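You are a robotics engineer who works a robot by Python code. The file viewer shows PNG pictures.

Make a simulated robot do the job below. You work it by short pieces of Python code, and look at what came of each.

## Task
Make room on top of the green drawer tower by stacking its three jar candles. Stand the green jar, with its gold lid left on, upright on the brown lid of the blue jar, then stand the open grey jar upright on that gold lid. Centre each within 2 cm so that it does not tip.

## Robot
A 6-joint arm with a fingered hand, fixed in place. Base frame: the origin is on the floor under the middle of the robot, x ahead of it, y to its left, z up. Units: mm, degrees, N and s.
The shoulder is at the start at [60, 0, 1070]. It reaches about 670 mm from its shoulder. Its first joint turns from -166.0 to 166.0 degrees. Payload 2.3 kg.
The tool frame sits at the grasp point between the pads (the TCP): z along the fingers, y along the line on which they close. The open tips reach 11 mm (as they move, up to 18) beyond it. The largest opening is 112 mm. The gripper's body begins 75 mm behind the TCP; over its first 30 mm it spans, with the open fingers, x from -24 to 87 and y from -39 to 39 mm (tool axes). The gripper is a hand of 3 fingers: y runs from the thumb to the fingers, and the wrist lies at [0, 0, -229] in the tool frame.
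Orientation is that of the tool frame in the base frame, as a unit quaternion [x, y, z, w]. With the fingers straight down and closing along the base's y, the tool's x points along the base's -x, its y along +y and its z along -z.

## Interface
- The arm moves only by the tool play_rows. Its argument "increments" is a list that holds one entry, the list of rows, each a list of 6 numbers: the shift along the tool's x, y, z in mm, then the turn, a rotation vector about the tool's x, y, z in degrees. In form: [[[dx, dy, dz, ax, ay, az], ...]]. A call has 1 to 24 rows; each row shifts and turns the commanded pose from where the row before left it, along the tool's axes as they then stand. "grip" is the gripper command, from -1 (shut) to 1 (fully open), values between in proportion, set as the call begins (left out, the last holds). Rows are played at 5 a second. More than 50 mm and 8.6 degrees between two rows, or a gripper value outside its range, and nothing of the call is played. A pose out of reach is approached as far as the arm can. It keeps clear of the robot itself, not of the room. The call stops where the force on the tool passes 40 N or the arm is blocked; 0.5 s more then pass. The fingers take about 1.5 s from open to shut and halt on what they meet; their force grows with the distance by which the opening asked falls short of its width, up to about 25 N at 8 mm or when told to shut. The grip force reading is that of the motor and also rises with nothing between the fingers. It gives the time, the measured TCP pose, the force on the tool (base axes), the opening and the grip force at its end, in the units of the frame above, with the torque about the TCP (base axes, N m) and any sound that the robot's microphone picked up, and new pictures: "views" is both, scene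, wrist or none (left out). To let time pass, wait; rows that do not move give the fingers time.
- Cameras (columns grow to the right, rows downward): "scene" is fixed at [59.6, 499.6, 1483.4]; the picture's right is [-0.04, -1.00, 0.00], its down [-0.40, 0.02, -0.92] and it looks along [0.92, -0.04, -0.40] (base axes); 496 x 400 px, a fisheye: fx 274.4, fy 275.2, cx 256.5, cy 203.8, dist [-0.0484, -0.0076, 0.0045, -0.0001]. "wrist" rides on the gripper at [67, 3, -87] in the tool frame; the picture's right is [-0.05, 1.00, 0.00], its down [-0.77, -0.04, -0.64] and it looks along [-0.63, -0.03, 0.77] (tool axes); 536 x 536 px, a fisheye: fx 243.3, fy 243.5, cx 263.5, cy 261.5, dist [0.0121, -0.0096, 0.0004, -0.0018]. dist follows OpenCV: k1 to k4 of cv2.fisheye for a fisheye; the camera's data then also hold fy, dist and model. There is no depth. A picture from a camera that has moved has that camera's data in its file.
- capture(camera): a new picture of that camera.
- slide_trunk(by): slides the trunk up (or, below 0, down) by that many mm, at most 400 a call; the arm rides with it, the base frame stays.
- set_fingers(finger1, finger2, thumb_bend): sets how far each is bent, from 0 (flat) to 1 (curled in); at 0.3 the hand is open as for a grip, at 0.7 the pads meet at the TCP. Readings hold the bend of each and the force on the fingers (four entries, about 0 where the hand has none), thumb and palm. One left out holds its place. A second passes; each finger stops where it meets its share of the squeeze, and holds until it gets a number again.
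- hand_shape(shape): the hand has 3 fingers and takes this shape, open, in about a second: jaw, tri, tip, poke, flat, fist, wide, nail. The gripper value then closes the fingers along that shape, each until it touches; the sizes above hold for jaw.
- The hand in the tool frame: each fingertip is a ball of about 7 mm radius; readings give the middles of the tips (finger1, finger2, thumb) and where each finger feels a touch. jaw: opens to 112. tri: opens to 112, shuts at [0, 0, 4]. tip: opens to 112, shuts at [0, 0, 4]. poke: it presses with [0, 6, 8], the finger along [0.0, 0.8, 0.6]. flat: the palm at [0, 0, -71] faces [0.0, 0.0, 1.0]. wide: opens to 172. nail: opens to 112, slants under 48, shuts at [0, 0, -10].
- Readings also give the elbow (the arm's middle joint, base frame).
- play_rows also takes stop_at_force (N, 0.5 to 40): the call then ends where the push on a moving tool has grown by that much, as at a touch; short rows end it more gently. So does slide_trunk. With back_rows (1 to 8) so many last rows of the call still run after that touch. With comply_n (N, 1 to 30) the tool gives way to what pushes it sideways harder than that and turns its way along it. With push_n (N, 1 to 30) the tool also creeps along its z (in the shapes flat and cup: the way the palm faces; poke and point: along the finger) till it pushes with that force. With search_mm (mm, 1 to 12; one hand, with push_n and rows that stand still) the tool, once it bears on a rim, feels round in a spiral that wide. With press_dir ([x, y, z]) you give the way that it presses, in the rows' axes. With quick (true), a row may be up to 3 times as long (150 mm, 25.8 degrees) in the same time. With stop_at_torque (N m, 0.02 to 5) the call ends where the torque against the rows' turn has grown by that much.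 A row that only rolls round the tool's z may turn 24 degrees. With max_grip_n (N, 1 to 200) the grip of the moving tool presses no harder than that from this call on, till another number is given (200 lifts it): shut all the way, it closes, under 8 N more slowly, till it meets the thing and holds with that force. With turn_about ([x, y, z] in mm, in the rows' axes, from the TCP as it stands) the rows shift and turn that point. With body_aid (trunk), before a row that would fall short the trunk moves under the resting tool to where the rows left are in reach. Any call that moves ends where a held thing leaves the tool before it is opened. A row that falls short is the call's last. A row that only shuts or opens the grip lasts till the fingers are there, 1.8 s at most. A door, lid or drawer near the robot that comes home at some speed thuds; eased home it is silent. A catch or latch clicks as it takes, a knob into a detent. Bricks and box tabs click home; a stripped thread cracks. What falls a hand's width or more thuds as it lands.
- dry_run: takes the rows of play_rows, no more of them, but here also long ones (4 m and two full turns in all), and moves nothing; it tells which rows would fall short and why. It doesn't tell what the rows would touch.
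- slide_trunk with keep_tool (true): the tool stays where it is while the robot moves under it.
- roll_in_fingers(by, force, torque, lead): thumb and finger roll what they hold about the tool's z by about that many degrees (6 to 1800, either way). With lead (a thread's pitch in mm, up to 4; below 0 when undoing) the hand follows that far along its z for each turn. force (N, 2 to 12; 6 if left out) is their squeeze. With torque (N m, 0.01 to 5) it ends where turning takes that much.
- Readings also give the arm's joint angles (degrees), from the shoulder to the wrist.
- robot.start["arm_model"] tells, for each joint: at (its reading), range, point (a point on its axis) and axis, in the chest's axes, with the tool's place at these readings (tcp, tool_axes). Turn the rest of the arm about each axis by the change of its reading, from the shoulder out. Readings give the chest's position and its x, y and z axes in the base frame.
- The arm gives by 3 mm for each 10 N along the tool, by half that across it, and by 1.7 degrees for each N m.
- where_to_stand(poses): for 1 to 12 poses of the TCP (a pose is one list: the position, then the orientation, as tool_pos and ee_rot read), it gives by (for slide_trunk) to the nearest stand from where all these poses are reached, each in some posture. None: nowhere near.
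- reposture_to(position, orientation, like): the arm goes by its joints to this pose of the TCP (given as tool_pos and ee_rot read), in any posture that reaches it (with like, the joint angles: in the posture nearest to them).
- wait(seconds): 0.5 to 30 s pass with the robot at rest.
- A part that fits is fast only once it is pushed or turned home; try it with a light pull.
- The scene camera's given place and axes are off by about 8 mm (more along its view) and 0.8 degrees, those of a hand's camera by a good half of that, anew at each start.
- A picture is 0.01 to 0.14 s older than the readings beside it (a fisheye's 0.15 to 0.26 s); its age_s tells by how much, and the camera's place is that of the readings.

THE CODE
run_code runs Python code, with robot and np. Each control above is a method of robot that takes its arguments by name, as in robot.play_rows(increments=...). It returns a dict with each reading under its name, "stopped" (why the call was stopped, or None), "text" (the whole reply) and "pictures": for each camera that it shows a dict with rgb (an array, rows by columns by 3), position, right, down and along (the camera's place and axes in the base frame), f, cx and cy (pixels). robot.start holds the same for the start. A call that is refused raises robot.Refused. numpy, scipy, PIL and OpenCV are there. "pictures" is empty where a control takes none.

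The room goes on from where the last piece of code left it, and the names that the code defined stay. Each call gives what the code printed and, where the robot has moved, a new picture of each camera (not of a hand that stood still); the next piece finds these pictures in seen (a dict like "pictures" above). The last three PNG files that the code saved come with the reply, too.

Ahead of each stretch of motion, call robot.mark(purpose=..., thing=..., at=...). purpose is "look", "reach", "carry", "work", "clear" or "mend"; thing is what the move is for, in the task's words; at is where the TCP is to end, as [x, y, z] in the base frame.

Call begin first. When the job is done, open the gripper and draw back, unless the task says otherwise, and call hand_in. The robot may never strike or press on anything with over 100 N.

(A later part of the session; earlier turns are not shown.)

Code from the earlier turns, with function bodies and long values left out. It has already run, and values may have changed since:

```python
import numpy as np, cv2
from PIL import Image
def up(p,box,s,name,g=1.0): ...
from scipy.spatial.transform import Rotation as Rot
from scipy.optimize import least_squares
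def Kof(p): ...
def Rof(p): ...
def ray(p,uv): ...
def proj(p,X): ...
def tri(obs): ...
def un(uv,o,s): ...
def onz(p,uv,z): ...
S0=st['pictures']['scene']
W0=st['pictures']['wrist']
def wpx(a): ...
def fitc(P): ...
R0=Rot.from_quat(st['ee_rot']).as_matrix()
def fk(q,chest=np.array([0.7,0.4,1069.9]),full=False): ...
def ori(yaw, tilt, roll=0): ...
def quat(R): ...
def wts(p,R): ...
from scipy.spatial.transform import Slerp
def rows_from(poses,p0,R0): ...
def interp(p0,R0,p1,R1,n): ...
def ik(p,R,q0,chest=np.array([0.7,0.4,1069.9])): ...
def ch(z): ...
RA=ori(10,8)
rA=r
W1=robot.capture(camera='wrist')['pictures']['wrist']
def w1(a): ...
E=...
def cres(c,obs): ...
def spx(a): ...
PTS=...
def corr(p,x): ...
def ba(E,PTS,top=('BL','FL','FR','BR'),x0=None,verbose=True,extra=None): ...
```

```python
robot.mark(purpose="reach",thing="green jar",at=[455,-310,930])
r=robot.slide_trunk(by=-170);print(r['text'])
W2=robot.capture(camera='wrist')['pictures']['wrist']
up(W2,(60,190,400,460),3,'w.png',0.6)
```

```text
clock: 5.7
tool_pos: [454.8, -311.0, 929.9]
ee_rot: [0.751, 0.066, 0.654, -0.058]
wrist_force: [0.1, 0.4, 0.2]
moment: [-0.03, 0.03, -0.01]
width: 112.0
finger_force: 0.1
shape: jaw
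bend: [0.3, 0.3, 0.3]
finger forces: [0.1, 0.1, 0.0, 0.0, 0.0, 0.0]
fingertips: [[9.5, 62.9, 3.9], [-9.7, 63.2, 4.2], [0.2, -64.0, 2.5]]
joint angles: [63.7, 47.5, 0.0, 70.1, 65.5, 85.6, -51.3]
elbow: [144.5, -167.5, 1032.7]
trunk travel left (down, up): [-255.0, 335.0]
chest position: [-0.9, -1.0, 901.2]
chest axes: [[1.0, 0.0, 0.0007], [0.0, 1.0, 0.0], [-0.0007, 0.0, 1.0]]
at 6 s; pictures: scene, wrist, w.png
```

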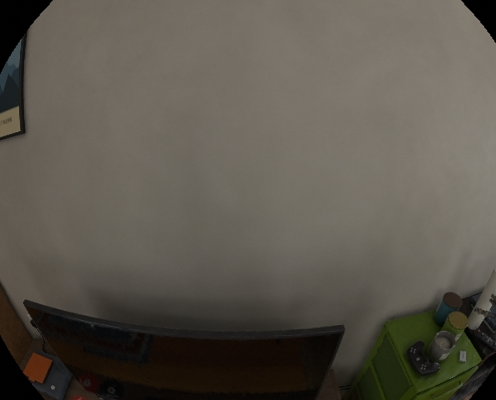

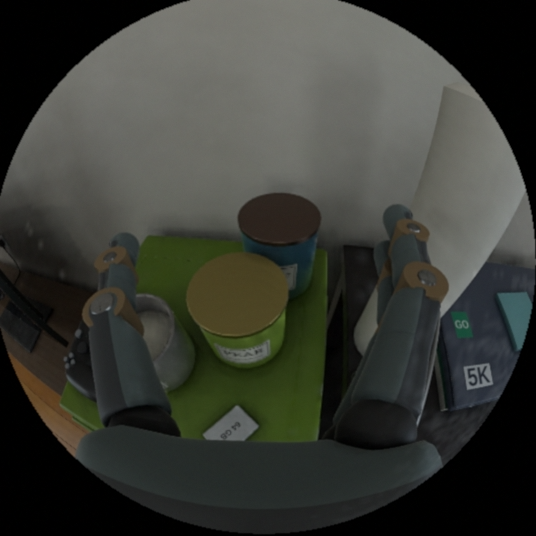

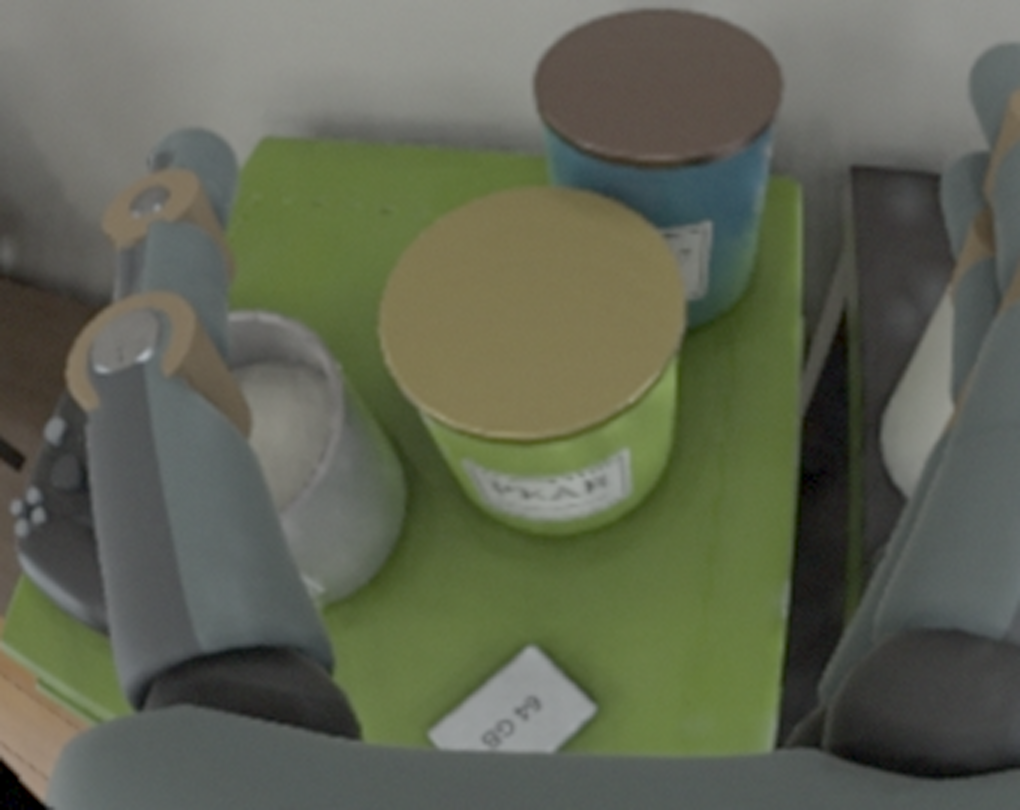

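```python
def w2(a): return un(a,(60,190),3)
E['gold'].append((W2,[w2(a) for a in [(381,320),(402,256),(460,207),(540,186),(620,201),(670,245),(686,305),(665,360),(610,413),(530,433),(450,421),(400,378)]]))
E['brown'].append((W2,[w2(a) for a in [(534,85),(560,40),(610,16),(660,9),(720,19),(765,48),(782,90),(762,128),(715,153),(660,160),(600,152),(555,124)]]))
E['grey'].append((W2,[w2(a) for a in [(232,314),(262,311),(300,324),(330,355),(343,400),(337,450),(315,490),(287,512)]]))
PTS['BL'].append((W2,w2((263,139))));PTS['BR'].append((W2,w2((801,180))));PTS['c1'].append((W2,w2((531,646))));PTS['c2'].append((W2,w2((597,708))))
PTS['c3']=[(W2,w2((429,733))),(W1,w1((440,893))),(W0,wpx((367,375)))]
PTS['FL'].append((W2,w2((0,640))))
PTS['desk']=[(W2,w2((851,167))),(W1,w1((933,205)))]
X,RES=ba(E,PTS)
def overlay(p,box,s,name,circs,g=0.6,pts=None):
    q=corr(p,X);x0,y0,x1,y1=box
    a=(p['rgb'][y0:y1,x0:x1]/255.)**g;a=(np.clip(cv2.resize(a,None,fx=s,fy=s,interpolation=cv2.INTER_CUBIC),0,1)*255).astype(np.uint8).copy()
    th=np.linspace(0,2*np.pi,72,endpoint=False)
    for c in circs:
        for uv in proj(q,np.c_[c[0]+c[3]*np.cos(th),c[1]+c[3]*np.sin(th),0*th+c[2]]):
            cv2.circle(a,(int(round((uv[0]-x0+.5)*s-.5)),int(round((uv[1]-y0+.5)*s-.5))),1,(255,0,0),-1)
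    if pts is not None:
        for uv in proj(q,pts): cv2.circle(a,(int(round((uv[0]-x0+.5)*s-.5)),int(round((uv[1]-y0+.5)*s-.5))),2,(0,255,255),-1)
    Image.fromarray(a).save(name)
cs=[RES[k] for k in E]+[np.r_[RES[k][:2],X[12],RES[k][3]-1] for k in E]
overlay(W2,(120,180,340,410),5,'o2.png',cs);overlay(W1,(140,260,340,450),5,'o1.png',cs)
```

```text
rms 0.67 wrist [1.56 6.29 0.41 0.27 0.33 0.07] scene [ 0.5  -2.26 -5.92  0.11  0.33 -0.33] top 719.5 3.0
gold [ 506.7 -271.8  822.5   48.4] [2.1 0.6 2.6 0.3]
brown [ 605.9 -300.3  836.2   48.2] [2.3 0.5 2.5 0.3]
grey [ 449.5 -171.5  804.7   47.1] [2.  0.8 2.6 0.3]
BL [676.2 -29.3 719.8]
wick [ 449.  -172.3  783.4]
c1 [ 414.4 -280.2  734.7]
c2 [ 395.6 -307.1  733.6]
red [ 454.6 -423.2  752.2]
FL [327.2 -26.4 718.9]
FR [ 325.1 -371.4  719.6]
home [435.6 -54.5 764.7]
BR [ 675.6 -372.2  719.6]
c3 [ 373.5 -250.5  731.5]
desk [ 685.1 -400.5  725.6]
at 6 s; pictures: o2.png, o1.png
```

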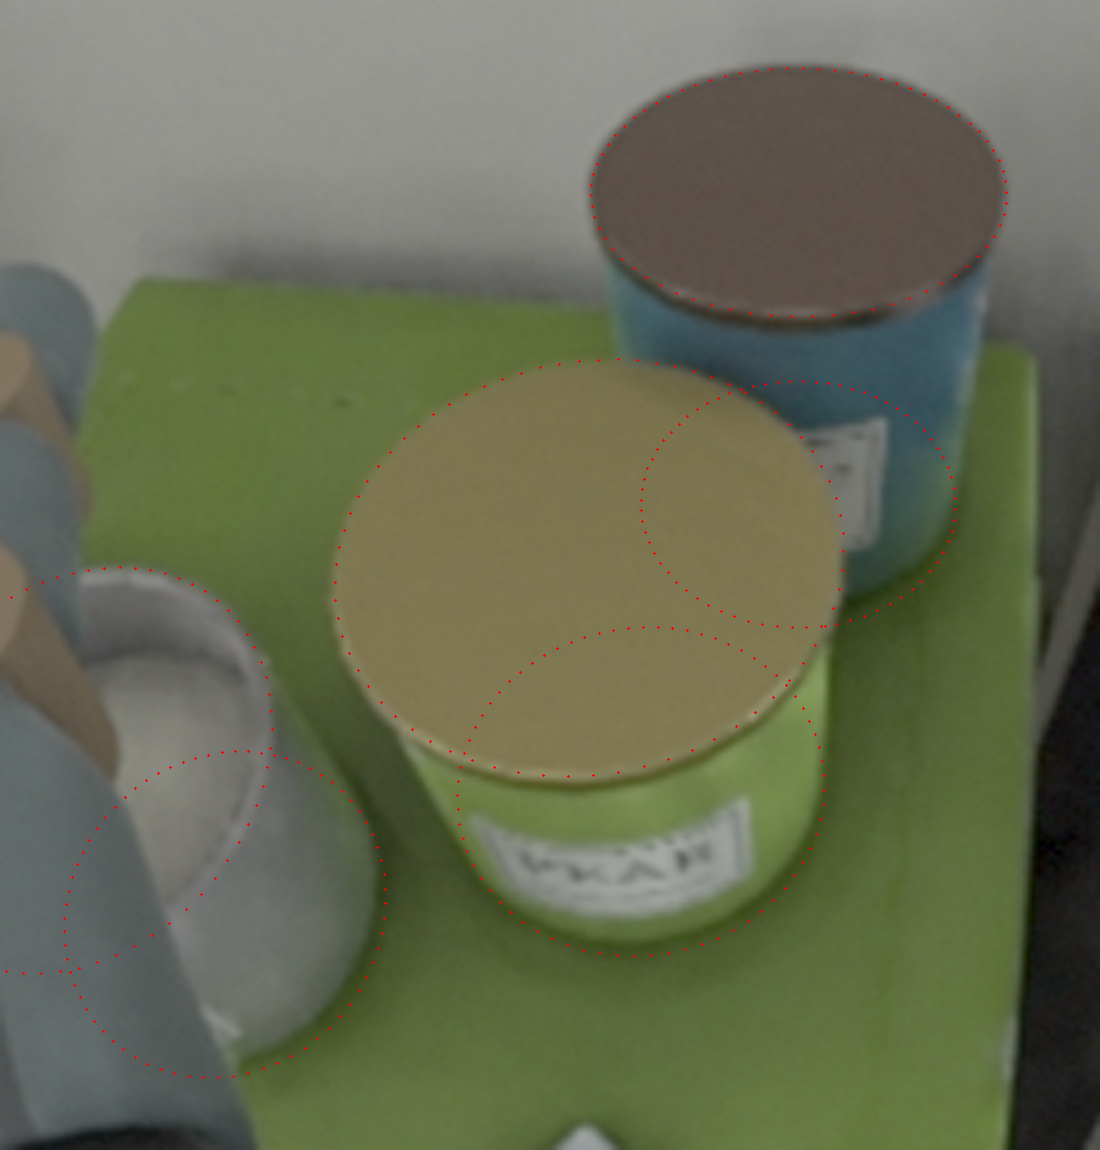

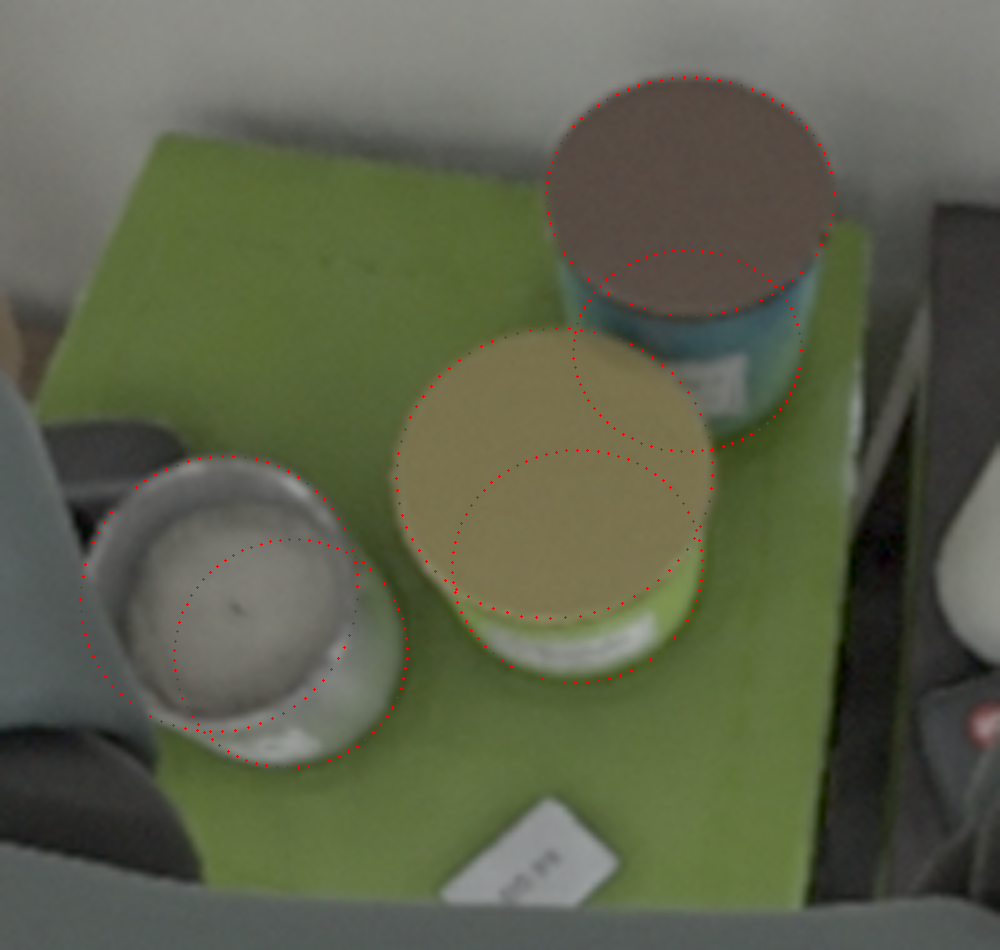

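```python
def pose(r): return np.array(r['tool_pos'],float),Rot.from_quat(r['ee_rot']).as_matrix()
r2=r;p2,R2=pose(r2)
tips=np.array([[10,63,4],[-10,63,4],[0,-64,3.]])
def sphere_outline(q,c,rad):
    d=c-q['position'];d/=np.linalg.norm(d);a=np.cross(d,[0,0,1.]);a/=np.linalg.norm(a);b=np.cross(d,a)
    return np.array([c+rad*(a*np.cos(t)+b*np.sin(t)) for t in np.linspace(0,2*np.pi,16,endpoint=False)])
pts=np.vstack([sphere_outline(corr(W2,X),p2+R2@t,7) for t in tips])
overlay(W2,(60,210,200,470),5,'o1.png',[],pts=pts);overlay(W2,(320,190,460,470),5,'o2.png',[],pts=pts)
q=corr(W2,X);print(R2.T@(q['position']-p2))
```

```text
[ 62.04365534   2.459029   -87.45994021]
at 6 s; pictures: o1.png, o2.png
```

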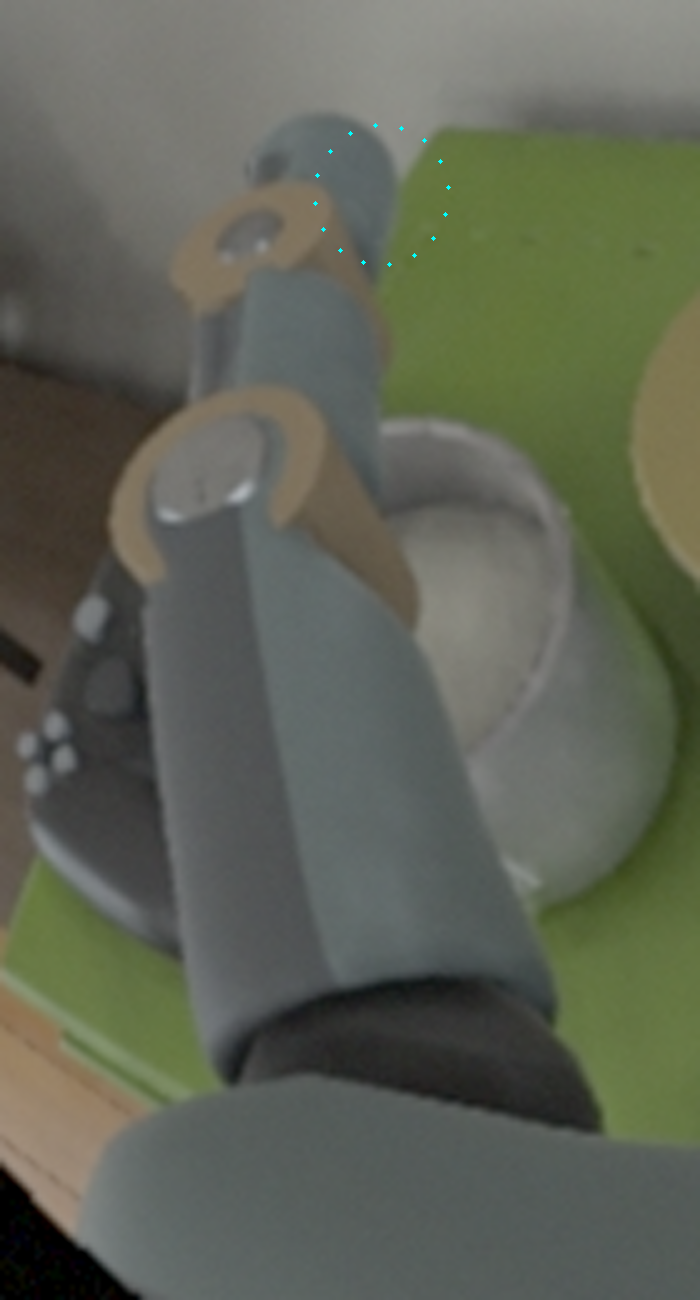

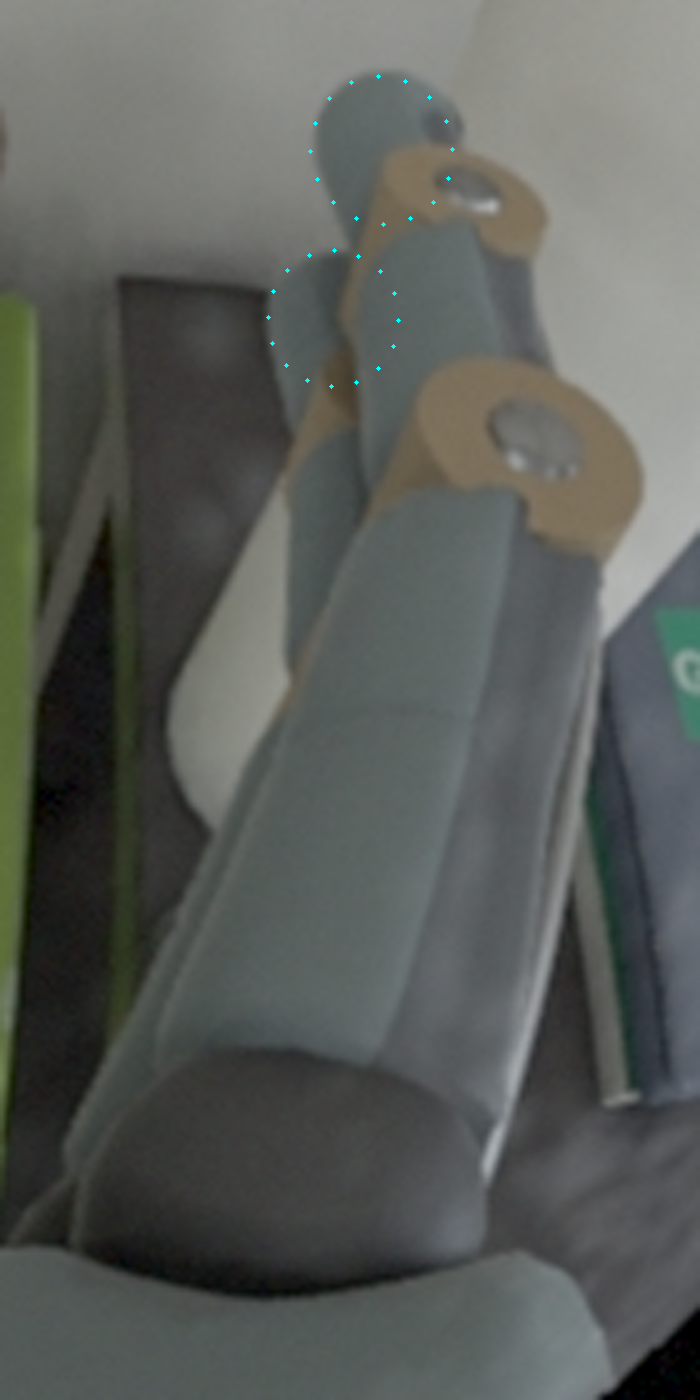

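```python
tipobs=[un((386,146),(320,190),5),un((335,320),(320,190),5),un((324,187),(60,210),5)]
tipsr=np.array([[9.8,62.7,4.3],[-9.8,62.9,4.3],[0,-63.9,3.]])
def extra(x,C): return ((proj(C(W2),p2+tipsr@R2.T)-np.array(tipobs))/1.2).ravel()
X2,RES2=ba(E,PTS,extra=extra)
print(extra(X2,lambda p:corr(p,X2))*1.2)
print(R2.T@(corr(W2,X2)['position']-p2), R2.T@(W2['position']-p2))
for XX in (X,X2):
  q=corr(W2,XX);o=R2.T@(q['position']-p2)
  for n,uv,x in [('th j1',un((208,468),(60,210),5),10),('th j1 in',un((325,440),(60,210),5),10),('th j1 out',un((112,510),(60,210),5),10),('th j2',un((250,238),(60,210),5),9),('th j2 in',un((333,205),(60,210),5),9),('th j2 out',un((170,270),(60,210),5),9),('th tip',tipobs[2],0),('f j1',un((537,437),(320,190),5),19),('f j1 in',un((420,405),(320,190),5),19),('f j1 out',un((642,485),(320,190),5),19),('f j2',un((468,188),(320,190),5),18),('f j2 in',un((385,165),(320,190),5),18),('f j2 out',un((548,220),(320,190),5),18),('f tip',tipobs[0],10),('f2 tip',tipobs[1],-10)]:
    d=R2.T@ray(q,uv); print(n,(o+d*(x-o[0])/d[0]).round(1),end='; ')
  print()
```

```text
rms 0.71 wrist [ 4.98  6.09  6.39  0.3  -0.01 -0.22] scene [-0.5  -1.05 -4.98  0.08  0.15 -0.39] top 714.2 1.9
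gold [ 511.8 -272.7  817.1   48.6] [0.9 0.4 1.2 0.3]
brown [ 611.  -300.7  831.5   48.3] [1.3 0.4 1.1 0.3]
grey [ 453.7 -172.2  798.9   47.3] [0.8 0.6 1.2 0.3]
BL [679.7 -28.7 714.7]
wick [ 453.2 -172.9  777.4]
c1 [ 419.1 -281.8  728.5]
c2 [ 400.4 -309.   727.4]
red [ 460.  -425.1  746.9]
FL [329.8 -27.2 713.5]
FR [ 329.2 -373.5  714.3]
home [439.2 -54.6 759.3]
BR [ 681.7 -372.2  714.4]
c3 [ 377.8 -252.1  724.9]
desk [ 690.6 -400.3  721.2]
[ 0.11863457 -0.62563165  0.64182492 -0.437109    1.47980531  0.83722684]
[ 58.23609143   5.70230829 -82.7107274 ] [ 67.23074731   1.14374843 -83.7788664 ]
th j1 [ 10.  -54.6 -42.4]; th j1 in [ 10.  -45.6 -39.6]; th j1 out [ 10.  -61.6 -46.7]; th j2 [  9.  -66.2 -15.3]; th j2 in [  9.  -59.  -11.2]; th j2 out [  9.  -73.4 -19.2]; th tip [  0.  -72.3   5.2]; f j1 [ 19.   47.9 -44.5]; f j1 in [ 19.   41.  -41.1]; f j1 out [ 19.   53.5 -49.1]; f j2 [ 18.   59.1 -15.8]; f j2 in [ 18.   52.8 -12.5]; f j2 out [ 18.   64.5 -20.2]; f tip [10.  63.9  4.7]; f2 tip [-10.   63.1   3.7]; 
th j1 [ 10.  -47.5 -41.3]; th j1 in [ 10.  -39.2 -38.6]; th j1 out [ 10.  -53.9 -45.4]; th j2 [  9.  -58.5 -16.1]; th j2 in [  9.  -52.  -12.2]; th j2 out [  9.  -65.2 -19.8]; th tip [  0.  -65.2   3.8]; f j1 [ 19.   46.9 -43.1]; f j1 in [ 19.   40.6 -40.1]; f j1 out [ 19.   52.  -47.3]; f j2 [ 18.   57.  -16.7]; f j2 in [ 18.   51.3 -13.7]; f j2 out [ 18.   62.  -20.7]; f tip [10.  62.1  3.4]; f2 tip [-10.   62.6   4.2];
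at 6 s; pictures: none, as the robot has not moved
```

```python
c=robot.capture(camera='wrist');print(c['text']);print({k:v for k,v in c['pictures']['wrist'].items() if k in('position','along')},W2['position'])
RcT=R0.T@Rof(W0);pcT=np.array([67,3,-87.])
print(RcT.T.round(3),(R2.T@Rof(W2)).T.round(3))
def tool_of(p):
    R=Rof(p)@RcT.T;return p['position']-R@pcT,R
print(tool_of(W2)[0],p2,tool_of(W1)[0],rA['tool_pos'])
def extra(x,C):
    pp,RR=tool_of(W2);return ((proj(C(W2),pp+tipsr@RR.T)-np.array(tipobs))/1.2).ravel()
X2,RES2=ba(E,PTS,extra=extra)
print(extra(X2,lambda p:corr(p,X2))*1.2)
```

```text
taken
{'position': array([ 382.4, -325.1, 1008. ]), 'along': array([ 0.6623,  0.1492, -0.7343])} [ 382.4 -325.1 1008. ]
[[-0.049  0.999  0.   ]
 [-0.772 -0.038 -0.635]
 [-0.634 -0.031  0.773]] [[-0.048  0.999 -0.   ]
 [-0.772 -0.037 -0.635]
 [-0.634 -0.03   0.773]]
[ 457.66526689 -308.71817233  929.68157737] [ 454.8 -311.   929.9] [ 455.84470917 -309.45999369 1100.05468261] [455.3, -310.2, 1099.9]
rms 0.75 wrist [ 3.32  3.83  8.7  -0.    0.11 -0.32] scene [ 2.03 -0.69 -1.15 -0.01  0.14 -0.43] top 714.8 1.9
gold [ 512.3 -271.9  818.3   48.1] [0.9 0.4 1.2 0.3]
brown [ 610.8 -299.6  832.1   47.9] [1.2 0.4 1.1 0.3]
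grey [ 454.4 -172.2  800.1   47. ] [0.8 0.6 1.2 0.3]
BL [679.  -29.7 715.1]
wick [ 453.8 -173.   778.5]
c1 [ 420.2 -281.1  730.2]
c2 [ 401.6 -308.1  729. ]
red [ 461.  -424.   747.9]
FL [331.5 -28.3 714.3]
FR [ 331.3 -372.8  714.9]
home [440.1 -55.7 759.6]
BR [ 681.2 -371.   715. ]
c3 [ 379.2 -251.6  726.6]
desk [ 690.4 -399.   721.5]
[-0.47754485 -1.36781965 -0.00702303 -1.2345685   0.98771579 -0.19806559]
at 6 s; pictures: none, as the robot has not moved
```

```python
X=X2
TOP=715.
JAR={'green':np.array([511,-272.5,818.,48.]),'grey':np.array([453,-172.5,800.,47.2]),'blue':np.array([609.5,-300.,832.,48.])}
def finger_pts(t,side,x):
    a=np.radians([30-20*t,22-44*t,16-66*t]);L=[41,28,21];rr=[10,8.5,7.5,7]
    P=[np.array([x,26.5,-77.5])]
    for l,aa in zip(L,a): P.append(P[-1]+l*np.array([0,np.sin(aa),np.cos(aa)]))
    out=[]
    for i in range(3):
        for s in np.linspace(0,1,8):
            p=P[i]+(P[i+1]-P[i])*s;r_=rr[i]+(rr[i+1]-rr[i])*s
            for dx in((-2,2) if i<2 else (0,)): out.append([p[0]+dx,p[1]*side,p[2],r_])
    return np.array(out)
def hand(t=0):
    b=[[x,y,z,0] for x in(-24,0,24) for y in np.linspace(-39,39,7) for z in(-75,-90,-105)]+[[x,y,-71,0] for x in(-15,0,15) for y in(-15,0,15)]
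    b+=[[0,0,z,42] for z in np.arange(-140,-240,-15)]
    return {'th':finger_pts(t,-1,0),'f1':finger_pts(t,1,10),'f2':finger_pts(t,1,-10),'body':np.array(b,float)}
def dcyl(P,rad,j):
    dr=np.hypot(P[:,0]-j[0],P[:,1]-j[1])-j[3];dz=P[:,2]-j[2]
    return np.where((dr>0)&(dz>0),np.hypot(dr,dz),np.maximum(dr,dz))-rad
def clear(p,R,j,H): return {k:dcyl(p+v[:,:3]@R.T,v[:,3],j).min() for k,v in H.items()}
H0=hand(0)
for tilt in (15,20,25,30):
  for h in (30,38):
    s=''
    for yaw in (-35,-25,-15,-5,5,15):
        R=ori(yaw,tilt);pg=np.r_[JAR['green'][:2],818-h]-R[:,2]*4
        m={k:min(min(clear(pg-R[:,2]*b,R,JAR[k],H0).values()) for b in range(0,100,4)) for k in JAR}
        s+=' %d:(g%.0f y%.0f b%.0f)'%(yaw,m['green'],m['grey'],m['blue'])
    print(tilt,h,s)
```

```text
15 30  -35:(g4 y-15 b46) -25:(g4 y-15 b56) -15:(g4 y-9 b62) -5:(g4 y-10 b52) 5:(g4 y-10 b42) 15:(g4 y-6 b31)
15 38  -35:(g4 y-23 b46) -25:(g4 y-20 b56) -15:(g4 y-15 b62) -5:(g4 y-15 b52) 5:(g4 y-13 b42) 15:(g4 y-6 b31)
20 30  -35:(g3 y-8 b46) -25:(g3 y-8 b56) -15:(g3 y-6 b62) -5:(g3 y-8 b52) 5:(g3 y-8 b41) 15:(g3 y-6 b30)
20 38  -35:(g3 y-16 b46) -25:(g3 y-16 b56) -15:(g3 y-12 b62) -5:(g3 y-12 b52) 5:(g3 y-12 b41) 15:(g3 y-6 b30)
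25 30  -35:(g2 y-0 b46) -25:(g2 y-0 b56) -15:(g2 y-3 b61) -5:(g2 y-5 b51) 5:(g2 y-6 b40) 15:(g2 y-6 b29)
25 38  -35:(g2 y-8 b46) -25:(g2 y-8 b56) -15:(g2 y-9 b61) -5:(g2 y-10 b51) 5:(g2 y-10 b40) 15:(g2 y-6 b29)
30 30  -35:(g1 y7 b46) -25:(g1 y4 b56) -15:(g1 y0 b60) -5:(g1 y-2 b50) 5:(g1 y-5 b40) 15:(g1 y-5 b29)
30 38  -35:(g1 y-1 b46) -25:(g1 y-3 b56) -15:(g1 y-6 b60) -5:(g1 y-8 b50) 5:(g1 y-9 b40) 15:(g1 y-6 b29)
at 6 s; pictures: none, as the robot has not moved
```

```python
for tilt in (25,28,32):
 for h in (26,32):
  for el in (45,60,90):
    s=''
    for yaw in (-35,-28,-20,-10,0,10):
        R=ori(yaw,tilt);pg=np.r_[JAR['green'][:2],818-h]-R[:,2]*6
        dv=ori(yaw,el)[:,2]
        m={k:min(min(clear(pg-dv*b,R,JAR[k],H0).values()) for b in range(0,80,4)) for k in ('green','grey')}
        c=clear(pg,R,JAR['grey'],H0)
        s+=' %d:(g%.1f y%.1f th%.0f b%.0f)'%(yaw,m['green'],m['grey'],c['th'],c['body'])
    print(tilt,h,el,s)
```

```text
25 26 45  -35:(g2.7 y4.5 th7 b4) -28:(g2.7 y4.5 th5 b4) -20:(g2.7 y3.0 th3 b4) -10:(g2.7 y1.3 th1 b5) 0:(g2.7 y0.0 th0 b19) 10:(g2.7 y-0.7 th-0 b35)
25 26 60  -35:(g2.7 y4.5 th7 b4) -28:(g2.7 y4.5 th5 b4) -20:(g2.7 y3.0 th3 b4) -10:(g2.7 y1.3 th1 b5) 0:(g2.7 y0.2 th0 b19) 10:(g2.7 y-0.3 th-0 b35)
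25 26 90  -35:(g2.7 y4.5 th7 b4) -28:(g2.7 y4.5 th5 b4) -20:(g2.7 y3.0 th3 b4) -10:(g2.7 y1.3 th1 b5) 0:(g2.7 y0.2 th0 b19) 10:(g2.7 y-0.2 th-0 b35)
25 32 45  -35:(g2.7 y-1.5 th1 b-2) -28:(g2.7 y-1.5 th-1 b-2) -20:(g2.7 y-1.9 th-2 b-2) -10:(g2.7 y-2.7 th-3 b3) 0:(g2.7 y-3.0 th-1 b19) 10:(g2.7 y-2.9 th-0 b35)
25 32 60  -35:(g2.7 y-1.5 th1 b-2) -28:(g2.7 y-1.5 th-1 b-2) -20:(g2.7 y-1.9 th-2 b-2) -10:(g2.7 y-2.7 th-3 b3) 0:(g2.7 y-1.6 th-1 b19) 10:(g2.7 y-1.5 th-0 b35)
25 32 90  -35:(g2.7 y-1.5 th1 b-2) -28:(g2.7 y-1.5 th-1 b-2) -20:(g2.7 y-1.9 th-2 b-2) -10:(g2.7 y-2.7 th-3 b3) 0:(g2.7 y-1.3 th-1 b19) 10:(g2.7 y-0.2 th-0 b35)
28 26 45  -35:(g2.1 y8.8 th9 b9) -28:(g2.1 y7.4 th7 b9) -20:(g2.1 y5.1 th5 b9) -10:(g2.1 y2.9 th3 b9) 0:(g2.1 y0.9 th1 b21) 10:(g2.1 y-0.2 th-0 b36)
28 26 60  -35:(g2.1 y8.8 th9 b9) -28:(g2.1 y7.4 th7 b9) -20:(g2.1 y5.1 th5 b9) -10:(g2.1 y2.9 th3 b9) 0:(g2.1 y1.1 th1 b21) 10:(g2.1 y-0.1 th-0 b36)
28 26 90  -35:(g2.1 y8.8 th9 b9) -28:(g2.1 y7.4 th7 b9) -20:(g2.1 y5.1 th5 b9) -10:(g2.1 y2.9 th3 b9) 0:(g2.1 y1.1 th1 b21) 10:(g2.1 y-0.1 th-0 b36)
28 32 45  -35:(g2.0 y2.8 th4 b3) -28:(g2.0 y2.2 th2 b3) -20:(g2.0 y0.3 th0 b3) -10:(g2.0 y-0.9 th-1 b4) 0:(g2.0 y-2.2 th-1 b19) 10:(g2.0 y-2.8 th-0 b35)
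28 32 60  -35:(g2.0 y2.8 th4 b3) -28:(g2.0 y2.2 th2 b3) -20:(g2.0 y0.3 th0 b3) -10:(g2.0 y-0.9 th-1 b4) 0:(g2.0 y-0.8 th-1 b19) 10:(g2.0 y-1.2 th-0 b35)
28 32 90  -35:(g2.0 y2.8 th4 b3) -28:(g2.0 y2.2 th2 b3) -20:(g2.0 y0.3 th0 b3) -10:(g2.0 y-0.9 th-1 b4) 0:(g2.0 y-0.8 th-1 b19) 10:(g2.0 y-0.1 th-0 b35)
32 26 45  -35:(g1.5 y13.2 th13 b15) -28:(g1.5 y10.7 th11 b15) -20:(g1.5 y8.1 th8 b15) -10:(g1.5 y5.0 th5 b15) 0:(g1.5 y2.0 th2 b23) 10:(g1.5 y-0.1 th0 b37)
32 26 60  -35:(g1.5 y13.2 th13 b15) -28:(g1.5 y10.7 th11 b15) -20:(g1.5 y8.1 th8 b15) -10:(g1.5 y5.0 th5 b15) 0:(g1.5 y2.3 th2 b23) 10:(g1.5 y0.4 th0 b37)
32 26 90  -35:(g1.5 y13.2 th13 b15) -28:(g1.5 y10.7 th11 b15) -20:(g1.5 y8.1 th8 b15) -10:(g1.5 y5.0 th5 b15) 0:(g1.5 y2.3 th2 b23) 10:(g1.5 y0.4 th0 b37)
32 32 45  -35:(g1.1 y8.1 th8 b9) -28:(g1.1 y5.8 th6 b9) -20:(g1.1 y3.5 th4 b9) -10:(g1.1 y1.3 th1 b9) 0:(g1.1 y-1.0 th0 b20) 10:(g1.1 y-2.8 th0 b35)
32 32 60  -35:(g1.1 y8.1 th8 b9) -28:(g1.1 y5.8 th6 b9) -20:(g1.1 y3.5 th4 b9) -10:(g1.1 y1.3 th1 b9) 0:(g1.1 y0.2 th0 b20) 10:(g1.1 y-0.6 th0 b35)
32 32 90  -35:(g1.1 y8.1 th8 b9) -28:(g1.1 y5.8 th6 b9) -20:(g1.1 y3.5 th4 b9) -10:(g1.1 y1.3 th1 b9) 0:(g1.1 y0.2 th0 b20) 10:(g1.1 y0.1 th0 b35)
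at 6 s; pictures: none, as the robot has not moved
```

```python
def contacts(p,R,j):
    for n,(side,x) in {'th':(-1,0),'f1':(1,10),'f2':(1,-10)}.items():
        for t in np.arange(-.1,.5,.004):
            v=finger_pts(t,side,x);P=p+v[:,:3]@R.T;d=dcyl(P,v[:,3],j)
            if d.min()<0:
                i=d.argmin();h=R[:2,2]/np.linalg.norm(R[:2,2]);rel=P[i,:2]-j[:2]
                print('  ',n,'t%.2f toolz %.0f below top %.0f angle behind %.0f'%(t,v[i,2],j[2]-P[i,2],np.degrees(np.arcsin(-rel@h/np.linalg.norm(rel)))),end='');break
    print()
Rg=ori(-25,30)
for zc in (0,3,6,9):
    pg=np.r_[JAR['green'][:2],818-30]-Rg[:,2]*zc
    print(zc,pg.round(1),{k:round(v,1) for k,v in clear(pg,Rg,JAR['grey'],hand(-.1)).items()},{k:round(v,1) for k,v in clear(pg,Rg,JAR['green'],hand(-.1)).items()})
    contacts(pg,Rg,JAR['green']-[0,0,0,.7])
q2=np.array(r2['joint angles'])
pg=np.r_[JAR['green'][:2],818-30]-Rg[:,2]*6
qg,e=ik(pg,Rg,[35,50,0,90,140,30,-70],ch(900));print(qg.round(),e)
for sz in (900,1000,1030):
    print(sz,[ (lambda a:(a[0].round(),round(a[1],1)))(ik(pg+np.array([98.5,-27.5,dz]),ori(y,30),[35,60,0,50,70,15,0],ch(sz))) for y,dz in((-25,117),(-20,117),(-20,132))])
Wc=corr(W2,X);print('roll edge',[onz(Wc,w2(a),722).round() for a in[(880,440),(895,480),(910,497)]],[onz(corr(W1,X),w1(a),722).round() for a in[(937,580),(955,630),(995,662)]])
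print(robot.dry_run(increments=[[[0,0,0,0,0,0]]])['text']);print((np.array([455,-310,930])+tips@RA.T).round(1))
```

```text
0 [ 511.  -272.5  788. ] {'th': np.float64(5.1), 'f1': np.float64(50.9), 'f2': np.float64(40.6), 'body': np.float64(4.7)} {'th': np.float64(3.5), 'f1': np.float64(0.9), 'f2': np.float64(6.2), 'body': np.float64(14.6)}
   th t0.09 toolz -26 below top 15 angle behind 23   f1 t-0.00 toolz -38 below top 0 angle behind 29   f2 t0.15 toolz -5 below top 36 angle behind 10
3 [ 508.6 -271.4  789.5] {'th': np.float64(4.8), 'f1': np.float64(51.0), 'f2': np.float64(40.6), 'body': np.float64(6.2)} {'th': np.float64(4.9), 'f1': np.float64(2.3), 'f2': np.float64(7.5), 'body': np.float64(17.5)}
   th t0.13 toolz -22 below top 16 angle behind 22   f1 t0.05 toolz -30 below top 3 angle behind 24   f2 t0.16 toolz 1 below top 38 angle behind 7
6 [ 506.3 -270.3  791. ] {'th': np.float64(4.5), 'f1': np.float64(51.3), 'f2': np.float64(40.7), 'body': np.float64(7.7)} {'th': np.float64(6.3), 'f1': np.float64(3.7), 'f2': np.float64(8.9), 'body': np.float64(20.5)}
   th t0.15 toolz -5 below top 24 angle behind 10   f1 t0.10 toolz -26 below top 4 angle behind 23   f2 t0.16 toolz 4 below top 38 angle behind 7
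9 [ 503.9 -269.2  792.5] {'th': np.float64(4.3), 'f1': np.float64(51.7), 'f2': np.float64(40.9), 'body': np.float64(9.2)} {'th': np.float64(7.6), 'f1': np.float64(5.1), 'f2': np.float64(10.3), 'body': np.float64(23.5)}
   th t0.16 toolz 1 below top 26 angle behind 7   f1 t0.13 toolz -22 below top 4 angle behind 22   f2 t0.17 toolz 7 below top 38 angle behind 7
[ 35.  40.   0. 102. 151.  27. -82.] 0.00023800376695429313
900 [(array([30., 58.,  0., 32.,  1., 35., 70.]), np.float64(0.0)), (array([33., 61.,  0., 27.,  9., 40., 57.]), np.float64(0.0)), (array([33., 65.,  0., 16.,  4., 48., 58.]), np.float64(1.8))]
1000 [(array([30., 62.,  0., 51., 34.,  9., 49.]), np.float64(0.0)), (array([33., 63.,  0., 49., 50., 16., 26.]), np.float64(0.0)), (array([33., 62.,  0., 48., 42., 18., 34.]), np.float64(0.0))]
1030 [(array([30., 66.,  0., 52., 64.,  6., 20.]), np.float64(0.0)), (array([33., 67.,  0., 50., 68., 13., 10.]), np.float64(0.0)), (array([33., 65.,  0., 50., 59., 14., 18.]), np.float64(0.0))]
roll edge [array([ 524., -406.,  722.]), array([ 506., -412.,  722.]), array([ 499., -419.,  722.])] [array([ 520., -407.,  722.]), array([ 501., -415.,  722.]), array([ 490., -431.,  722.])]
every row is in reach
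fingertips at the last pose, as now bent (base frame): [[471.0, -371.0, 939.0], [468.0, -372.0, 920.0], [447.0, -246.0, 930.0]]
[[ 471.2 -371.1  939.3]
 [ 468.5 -371.6  919.5]
 [ 446.8 -246.5  929.6]]
at 6 s; pictures: scene, wrist
```

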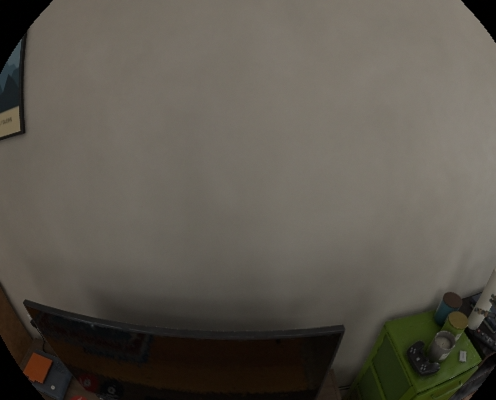

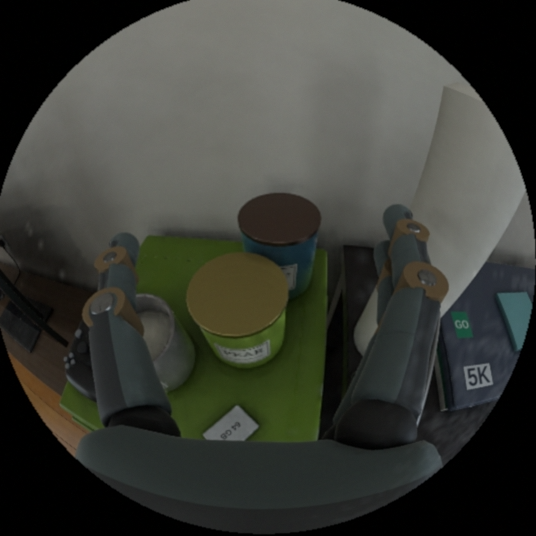

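```python
CMD=[np.array([455,-310,930.]),RA.copy()]
def ease(n): 
    t=np.linspace(0,1,n+1)[1:];return 0.35*t+0.65*(3*t**2-2*t**3)
def line(p1,R1,n,p0=None,R0_=None):
    p0=CMD[0] if p0 is None else p0;R0_=CMD[1] if R0_ is None else R0_
    s=Slerp([0,1],Rot.from_matrix([R0_,R1]));return [(p0+(np.array(p1)-p0)*t,s(t).as_matrix()) for t in ease(n)]
def brief(r):
    p,R=pose(r);z=R[:,2]
    print('stop',r['stopped'],'| pos',p,'yaw %.1f tilt %.1f roll %.1f'%(np.degrees(np.arctan2(z[1],z[0])),-np.degrees(np.arcsin(z[2])),np.degrees(np.arcsin(R[2,1]))),'F',r['wrist_force'],'M',r['moment'],'w',r['width'],'ff',r['finger_force'],r['finger forces'],'q',r['joint angles'],'chest',r['chest position'])
def go(P,**kw):
    rows=rows_from(P,*CMD);r=robot.play_rows(increments=[rows],**kw)
    if r['stopped'] is None: CMD[0],CMD[1]=np.array(P[-1][0],float),P[-1][1]
    else: CMD[0],CMD[1]=pose(r)
    brief(r);return r
def dry(P): print(robot.dry_run(increments=[rows_from(P,*CMD)])['text'])
def joints(P,q,sz):
    for p,R in P:
        q,e=ik(p,R,q,ch(sz));print(p.round(),q.round(),round(e,1))
    return q
Rg=ori(-25,30);pg=np.r_[JAR['green'][:2],818-28]-Rg[:,2]*10
hov=pg-ori(-25,60)[:,2]*55
P=line(hov,Rg,10);Hs=hand(-.1)
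print(hov,[round(min(min(clear(p,R,j,Hs).values()) for j in JAR.values())) for p,R in P])
txt=robot.dry_run(increments=[rows_from(P,*CMD)])['text'];print(txt)
if txt.startswith('every'):
    robot.mark(purpose="reach",thing="green jar",at=pg.round().tolist())
    r=robot.set_fingers(finger1=0.26,finger2=0.26,thumb_bend=0.27);print(r['fingertips'],r['width'])
    r3=go(P);print(r3['fingertips'])
    W3=robot.capture(camera='wrist')['pictures']['wrist']
    overlay(W3,(60,130,460,460),3,'o1.png',[RES2[k] for k in E])
```

```text
[ 478.22768018 -257.21801629  842.63139721] [103, 96, 87, 76, 65, 54, 45, 37, 31, 28]
every row is in reach
fingertips at the last pose, as now bent (base frame): [[459.0, -318.0, 849.0], [450.0, -314.0, 832.0], [508.0, -200.0, 841.0]]
[[9.5, 66.3, 3.2], [-10.7, 67.2, 3.0], [-0.6, -65.6, 1.6]] 118.0
stop None | pos [ 478.  -257.1  842.3] yaw -24.7 tilt 29.8 roll -0.3 F [1.1, -0.1, -0.4] M [0.01, 0.0, -0.02] w 118.0 ff 0.0 [0.0, 0.0, 0.1, 0.0, 0.0, 0.0] q [36.1, 27.0, 0.0, 110.2, 143.5, 22.5, -71.7] chest [-0.7, -0.5, 901.2]
[[9.5, 66.3, 3.2], [-10.7, 67.2, 3.0], [-0.6, -65.6, 1.6]]
at 9 s; pictures: scene, wrist, o1.png
```

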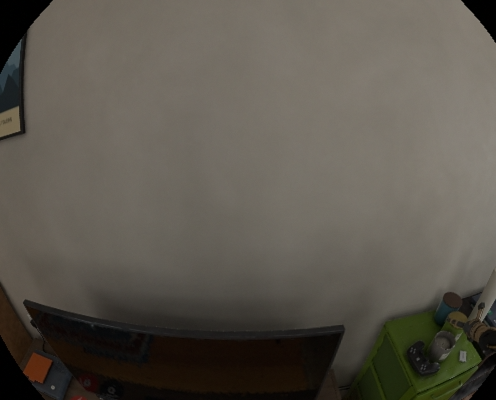

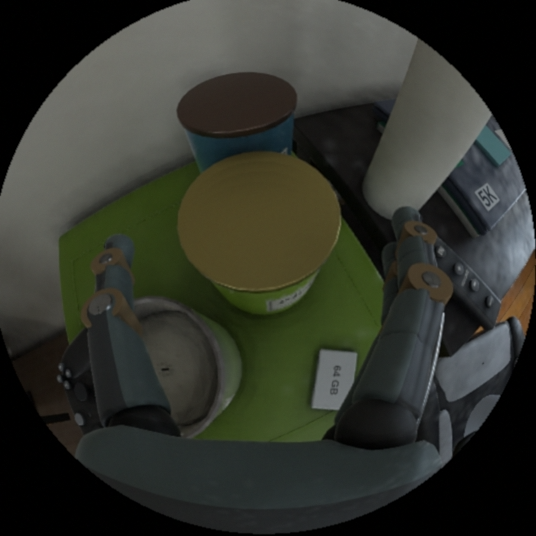

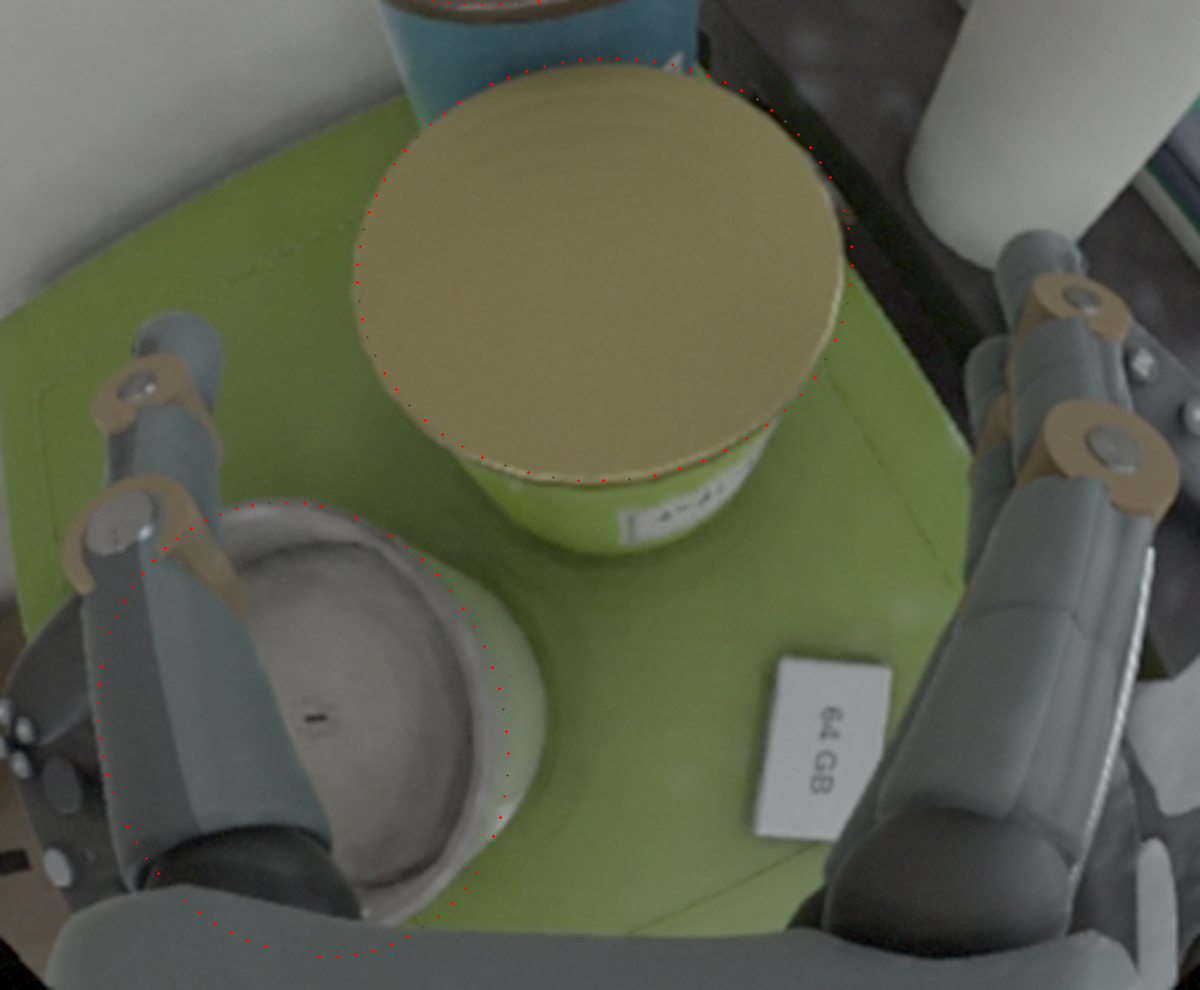

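```python
def snap(p,c,XX,rng=4,ths=None,n=60):
    # snap the projected circle to the strongest colour edge along its normal
    from scipy.ndimage import map_coordinates,gaussian_filter
    q=corr(p,XX);im=np.stack([gaussian_filter(p['rgb'][...,k].astype(float),.6) for k in range(3)],-1)
    th=np.linspace(0,2*np.pi,n,endpoint=False) if ths is None else ths
    f=lambda t:proj(q,np.c_[c[0]+c[3]*np.cos(t),c[1]+c[3]*np.sin(t),0*t+c[2]])
    a=f(th);d=f(th+.01)-a;d/=np.linalg.norm(d,axis=1)[:,None];nn=np.c_[d[:,1],-d[:,0]];out=[]
    s=np.arange(-rng,rng+.01,.25)
    for ai,ni in zip(a,nn):
        L=ai+s[:,None]*ni;v=np.stack([map_coordinates(im[...,k],[L[:,1],L[:,0]],order=1) for k in range(3)],-1)
        g=np.linalg.norm(np.gradient(v,axis=0),axis=1);out.append(L[g.argmax()])
    return np.array(out)
def w3(a): return un(a,(60,130),3)
E['gold'].append((W3,[w3(a) for a in [(353,280),(368,203),(420,130),(510,82),(610,63),(700,76),(780,125),(830,195),(844,270),(820,355),(760,420),(680,463),(590,476),(500,460),(420,418),(370,352)]]))
E['grey'].append((W3,[w3(a) for a in [(222,510),(280,501),(340,511),(400,542),(455,595),(488,665),(497,740),(485,815),(450,875),(400,918)]]))
up(W3,(160,55,320,165),6,'w.png',.6)
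PTS['wick'].append((W3,w3((322,718))));PTS['c1'].append((W3,w3((781,657))));PTS['c2'].append((W3,w3((892,668))));PTS['c3'].append((W3,w3((755,835))))
E['brown'].append((W3,list(snap(W3,RES2['brown'],X,3,ths=np.radians(np.linspace(-120,65,12))))))
def extra(x,C):
    pp,RR=tool_of(W2);return ((proj(C(W2),pp+tipsr@RR.T)-np.array(tipobs))/1.2).ravel()
X3,RES3=ba(E,PTS,extra=extra)
print(tool_of(W3)[0],r3['tool_pos'],CMD[0])
X=X3;overlay(W3,(60,60,460,460),3,'o1.png',[RES3[k] for k in E])
```

```text
rms 55.71 wrist [ 3.03  3.63  9.03 -0.11  0.34  0.1 ] scene [  5.78 245.27  -2.07  16.44   3.49  -1.49] top 711.6 2.1
gold [ 514.  -271.8  815.6   48.4] [0.4 0.3 0.6 0.2]
brown [ 611.7 -300.2  830.5   47.8] [0.8 0.3 0.7 0.3]
grey [  878940.2 -2054063.3     4285.7  2249686.1] [20055.8 13545.4  5988.7  4557.6]
BL [682.7 -29.7 713. ]
wick [ 457.4 -170.1  770.1]
c1 [ 421.6 -279.4  723.3]
c2 [ 401.9 -307.   722.1]
red [ 461.6 -424.2  742.4]
FL [333.7 -22.9 710.8]
FR [ 332.4 -367.4  711. ]
home [447.  -52.4 749.3]
BR [ 682.2 -372.7  711.9]
c3 [ 379.1 -249.5  723.8]
desk [ 688.3 -400.3  721.5]
[ 481.18736673 -256.74417439  842.58309534] [478.0, -257.1, 842.3] [ 478.22768018 -257.21801629  842.63139721]
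at 9 s; pictures: w.png, o1.png
```

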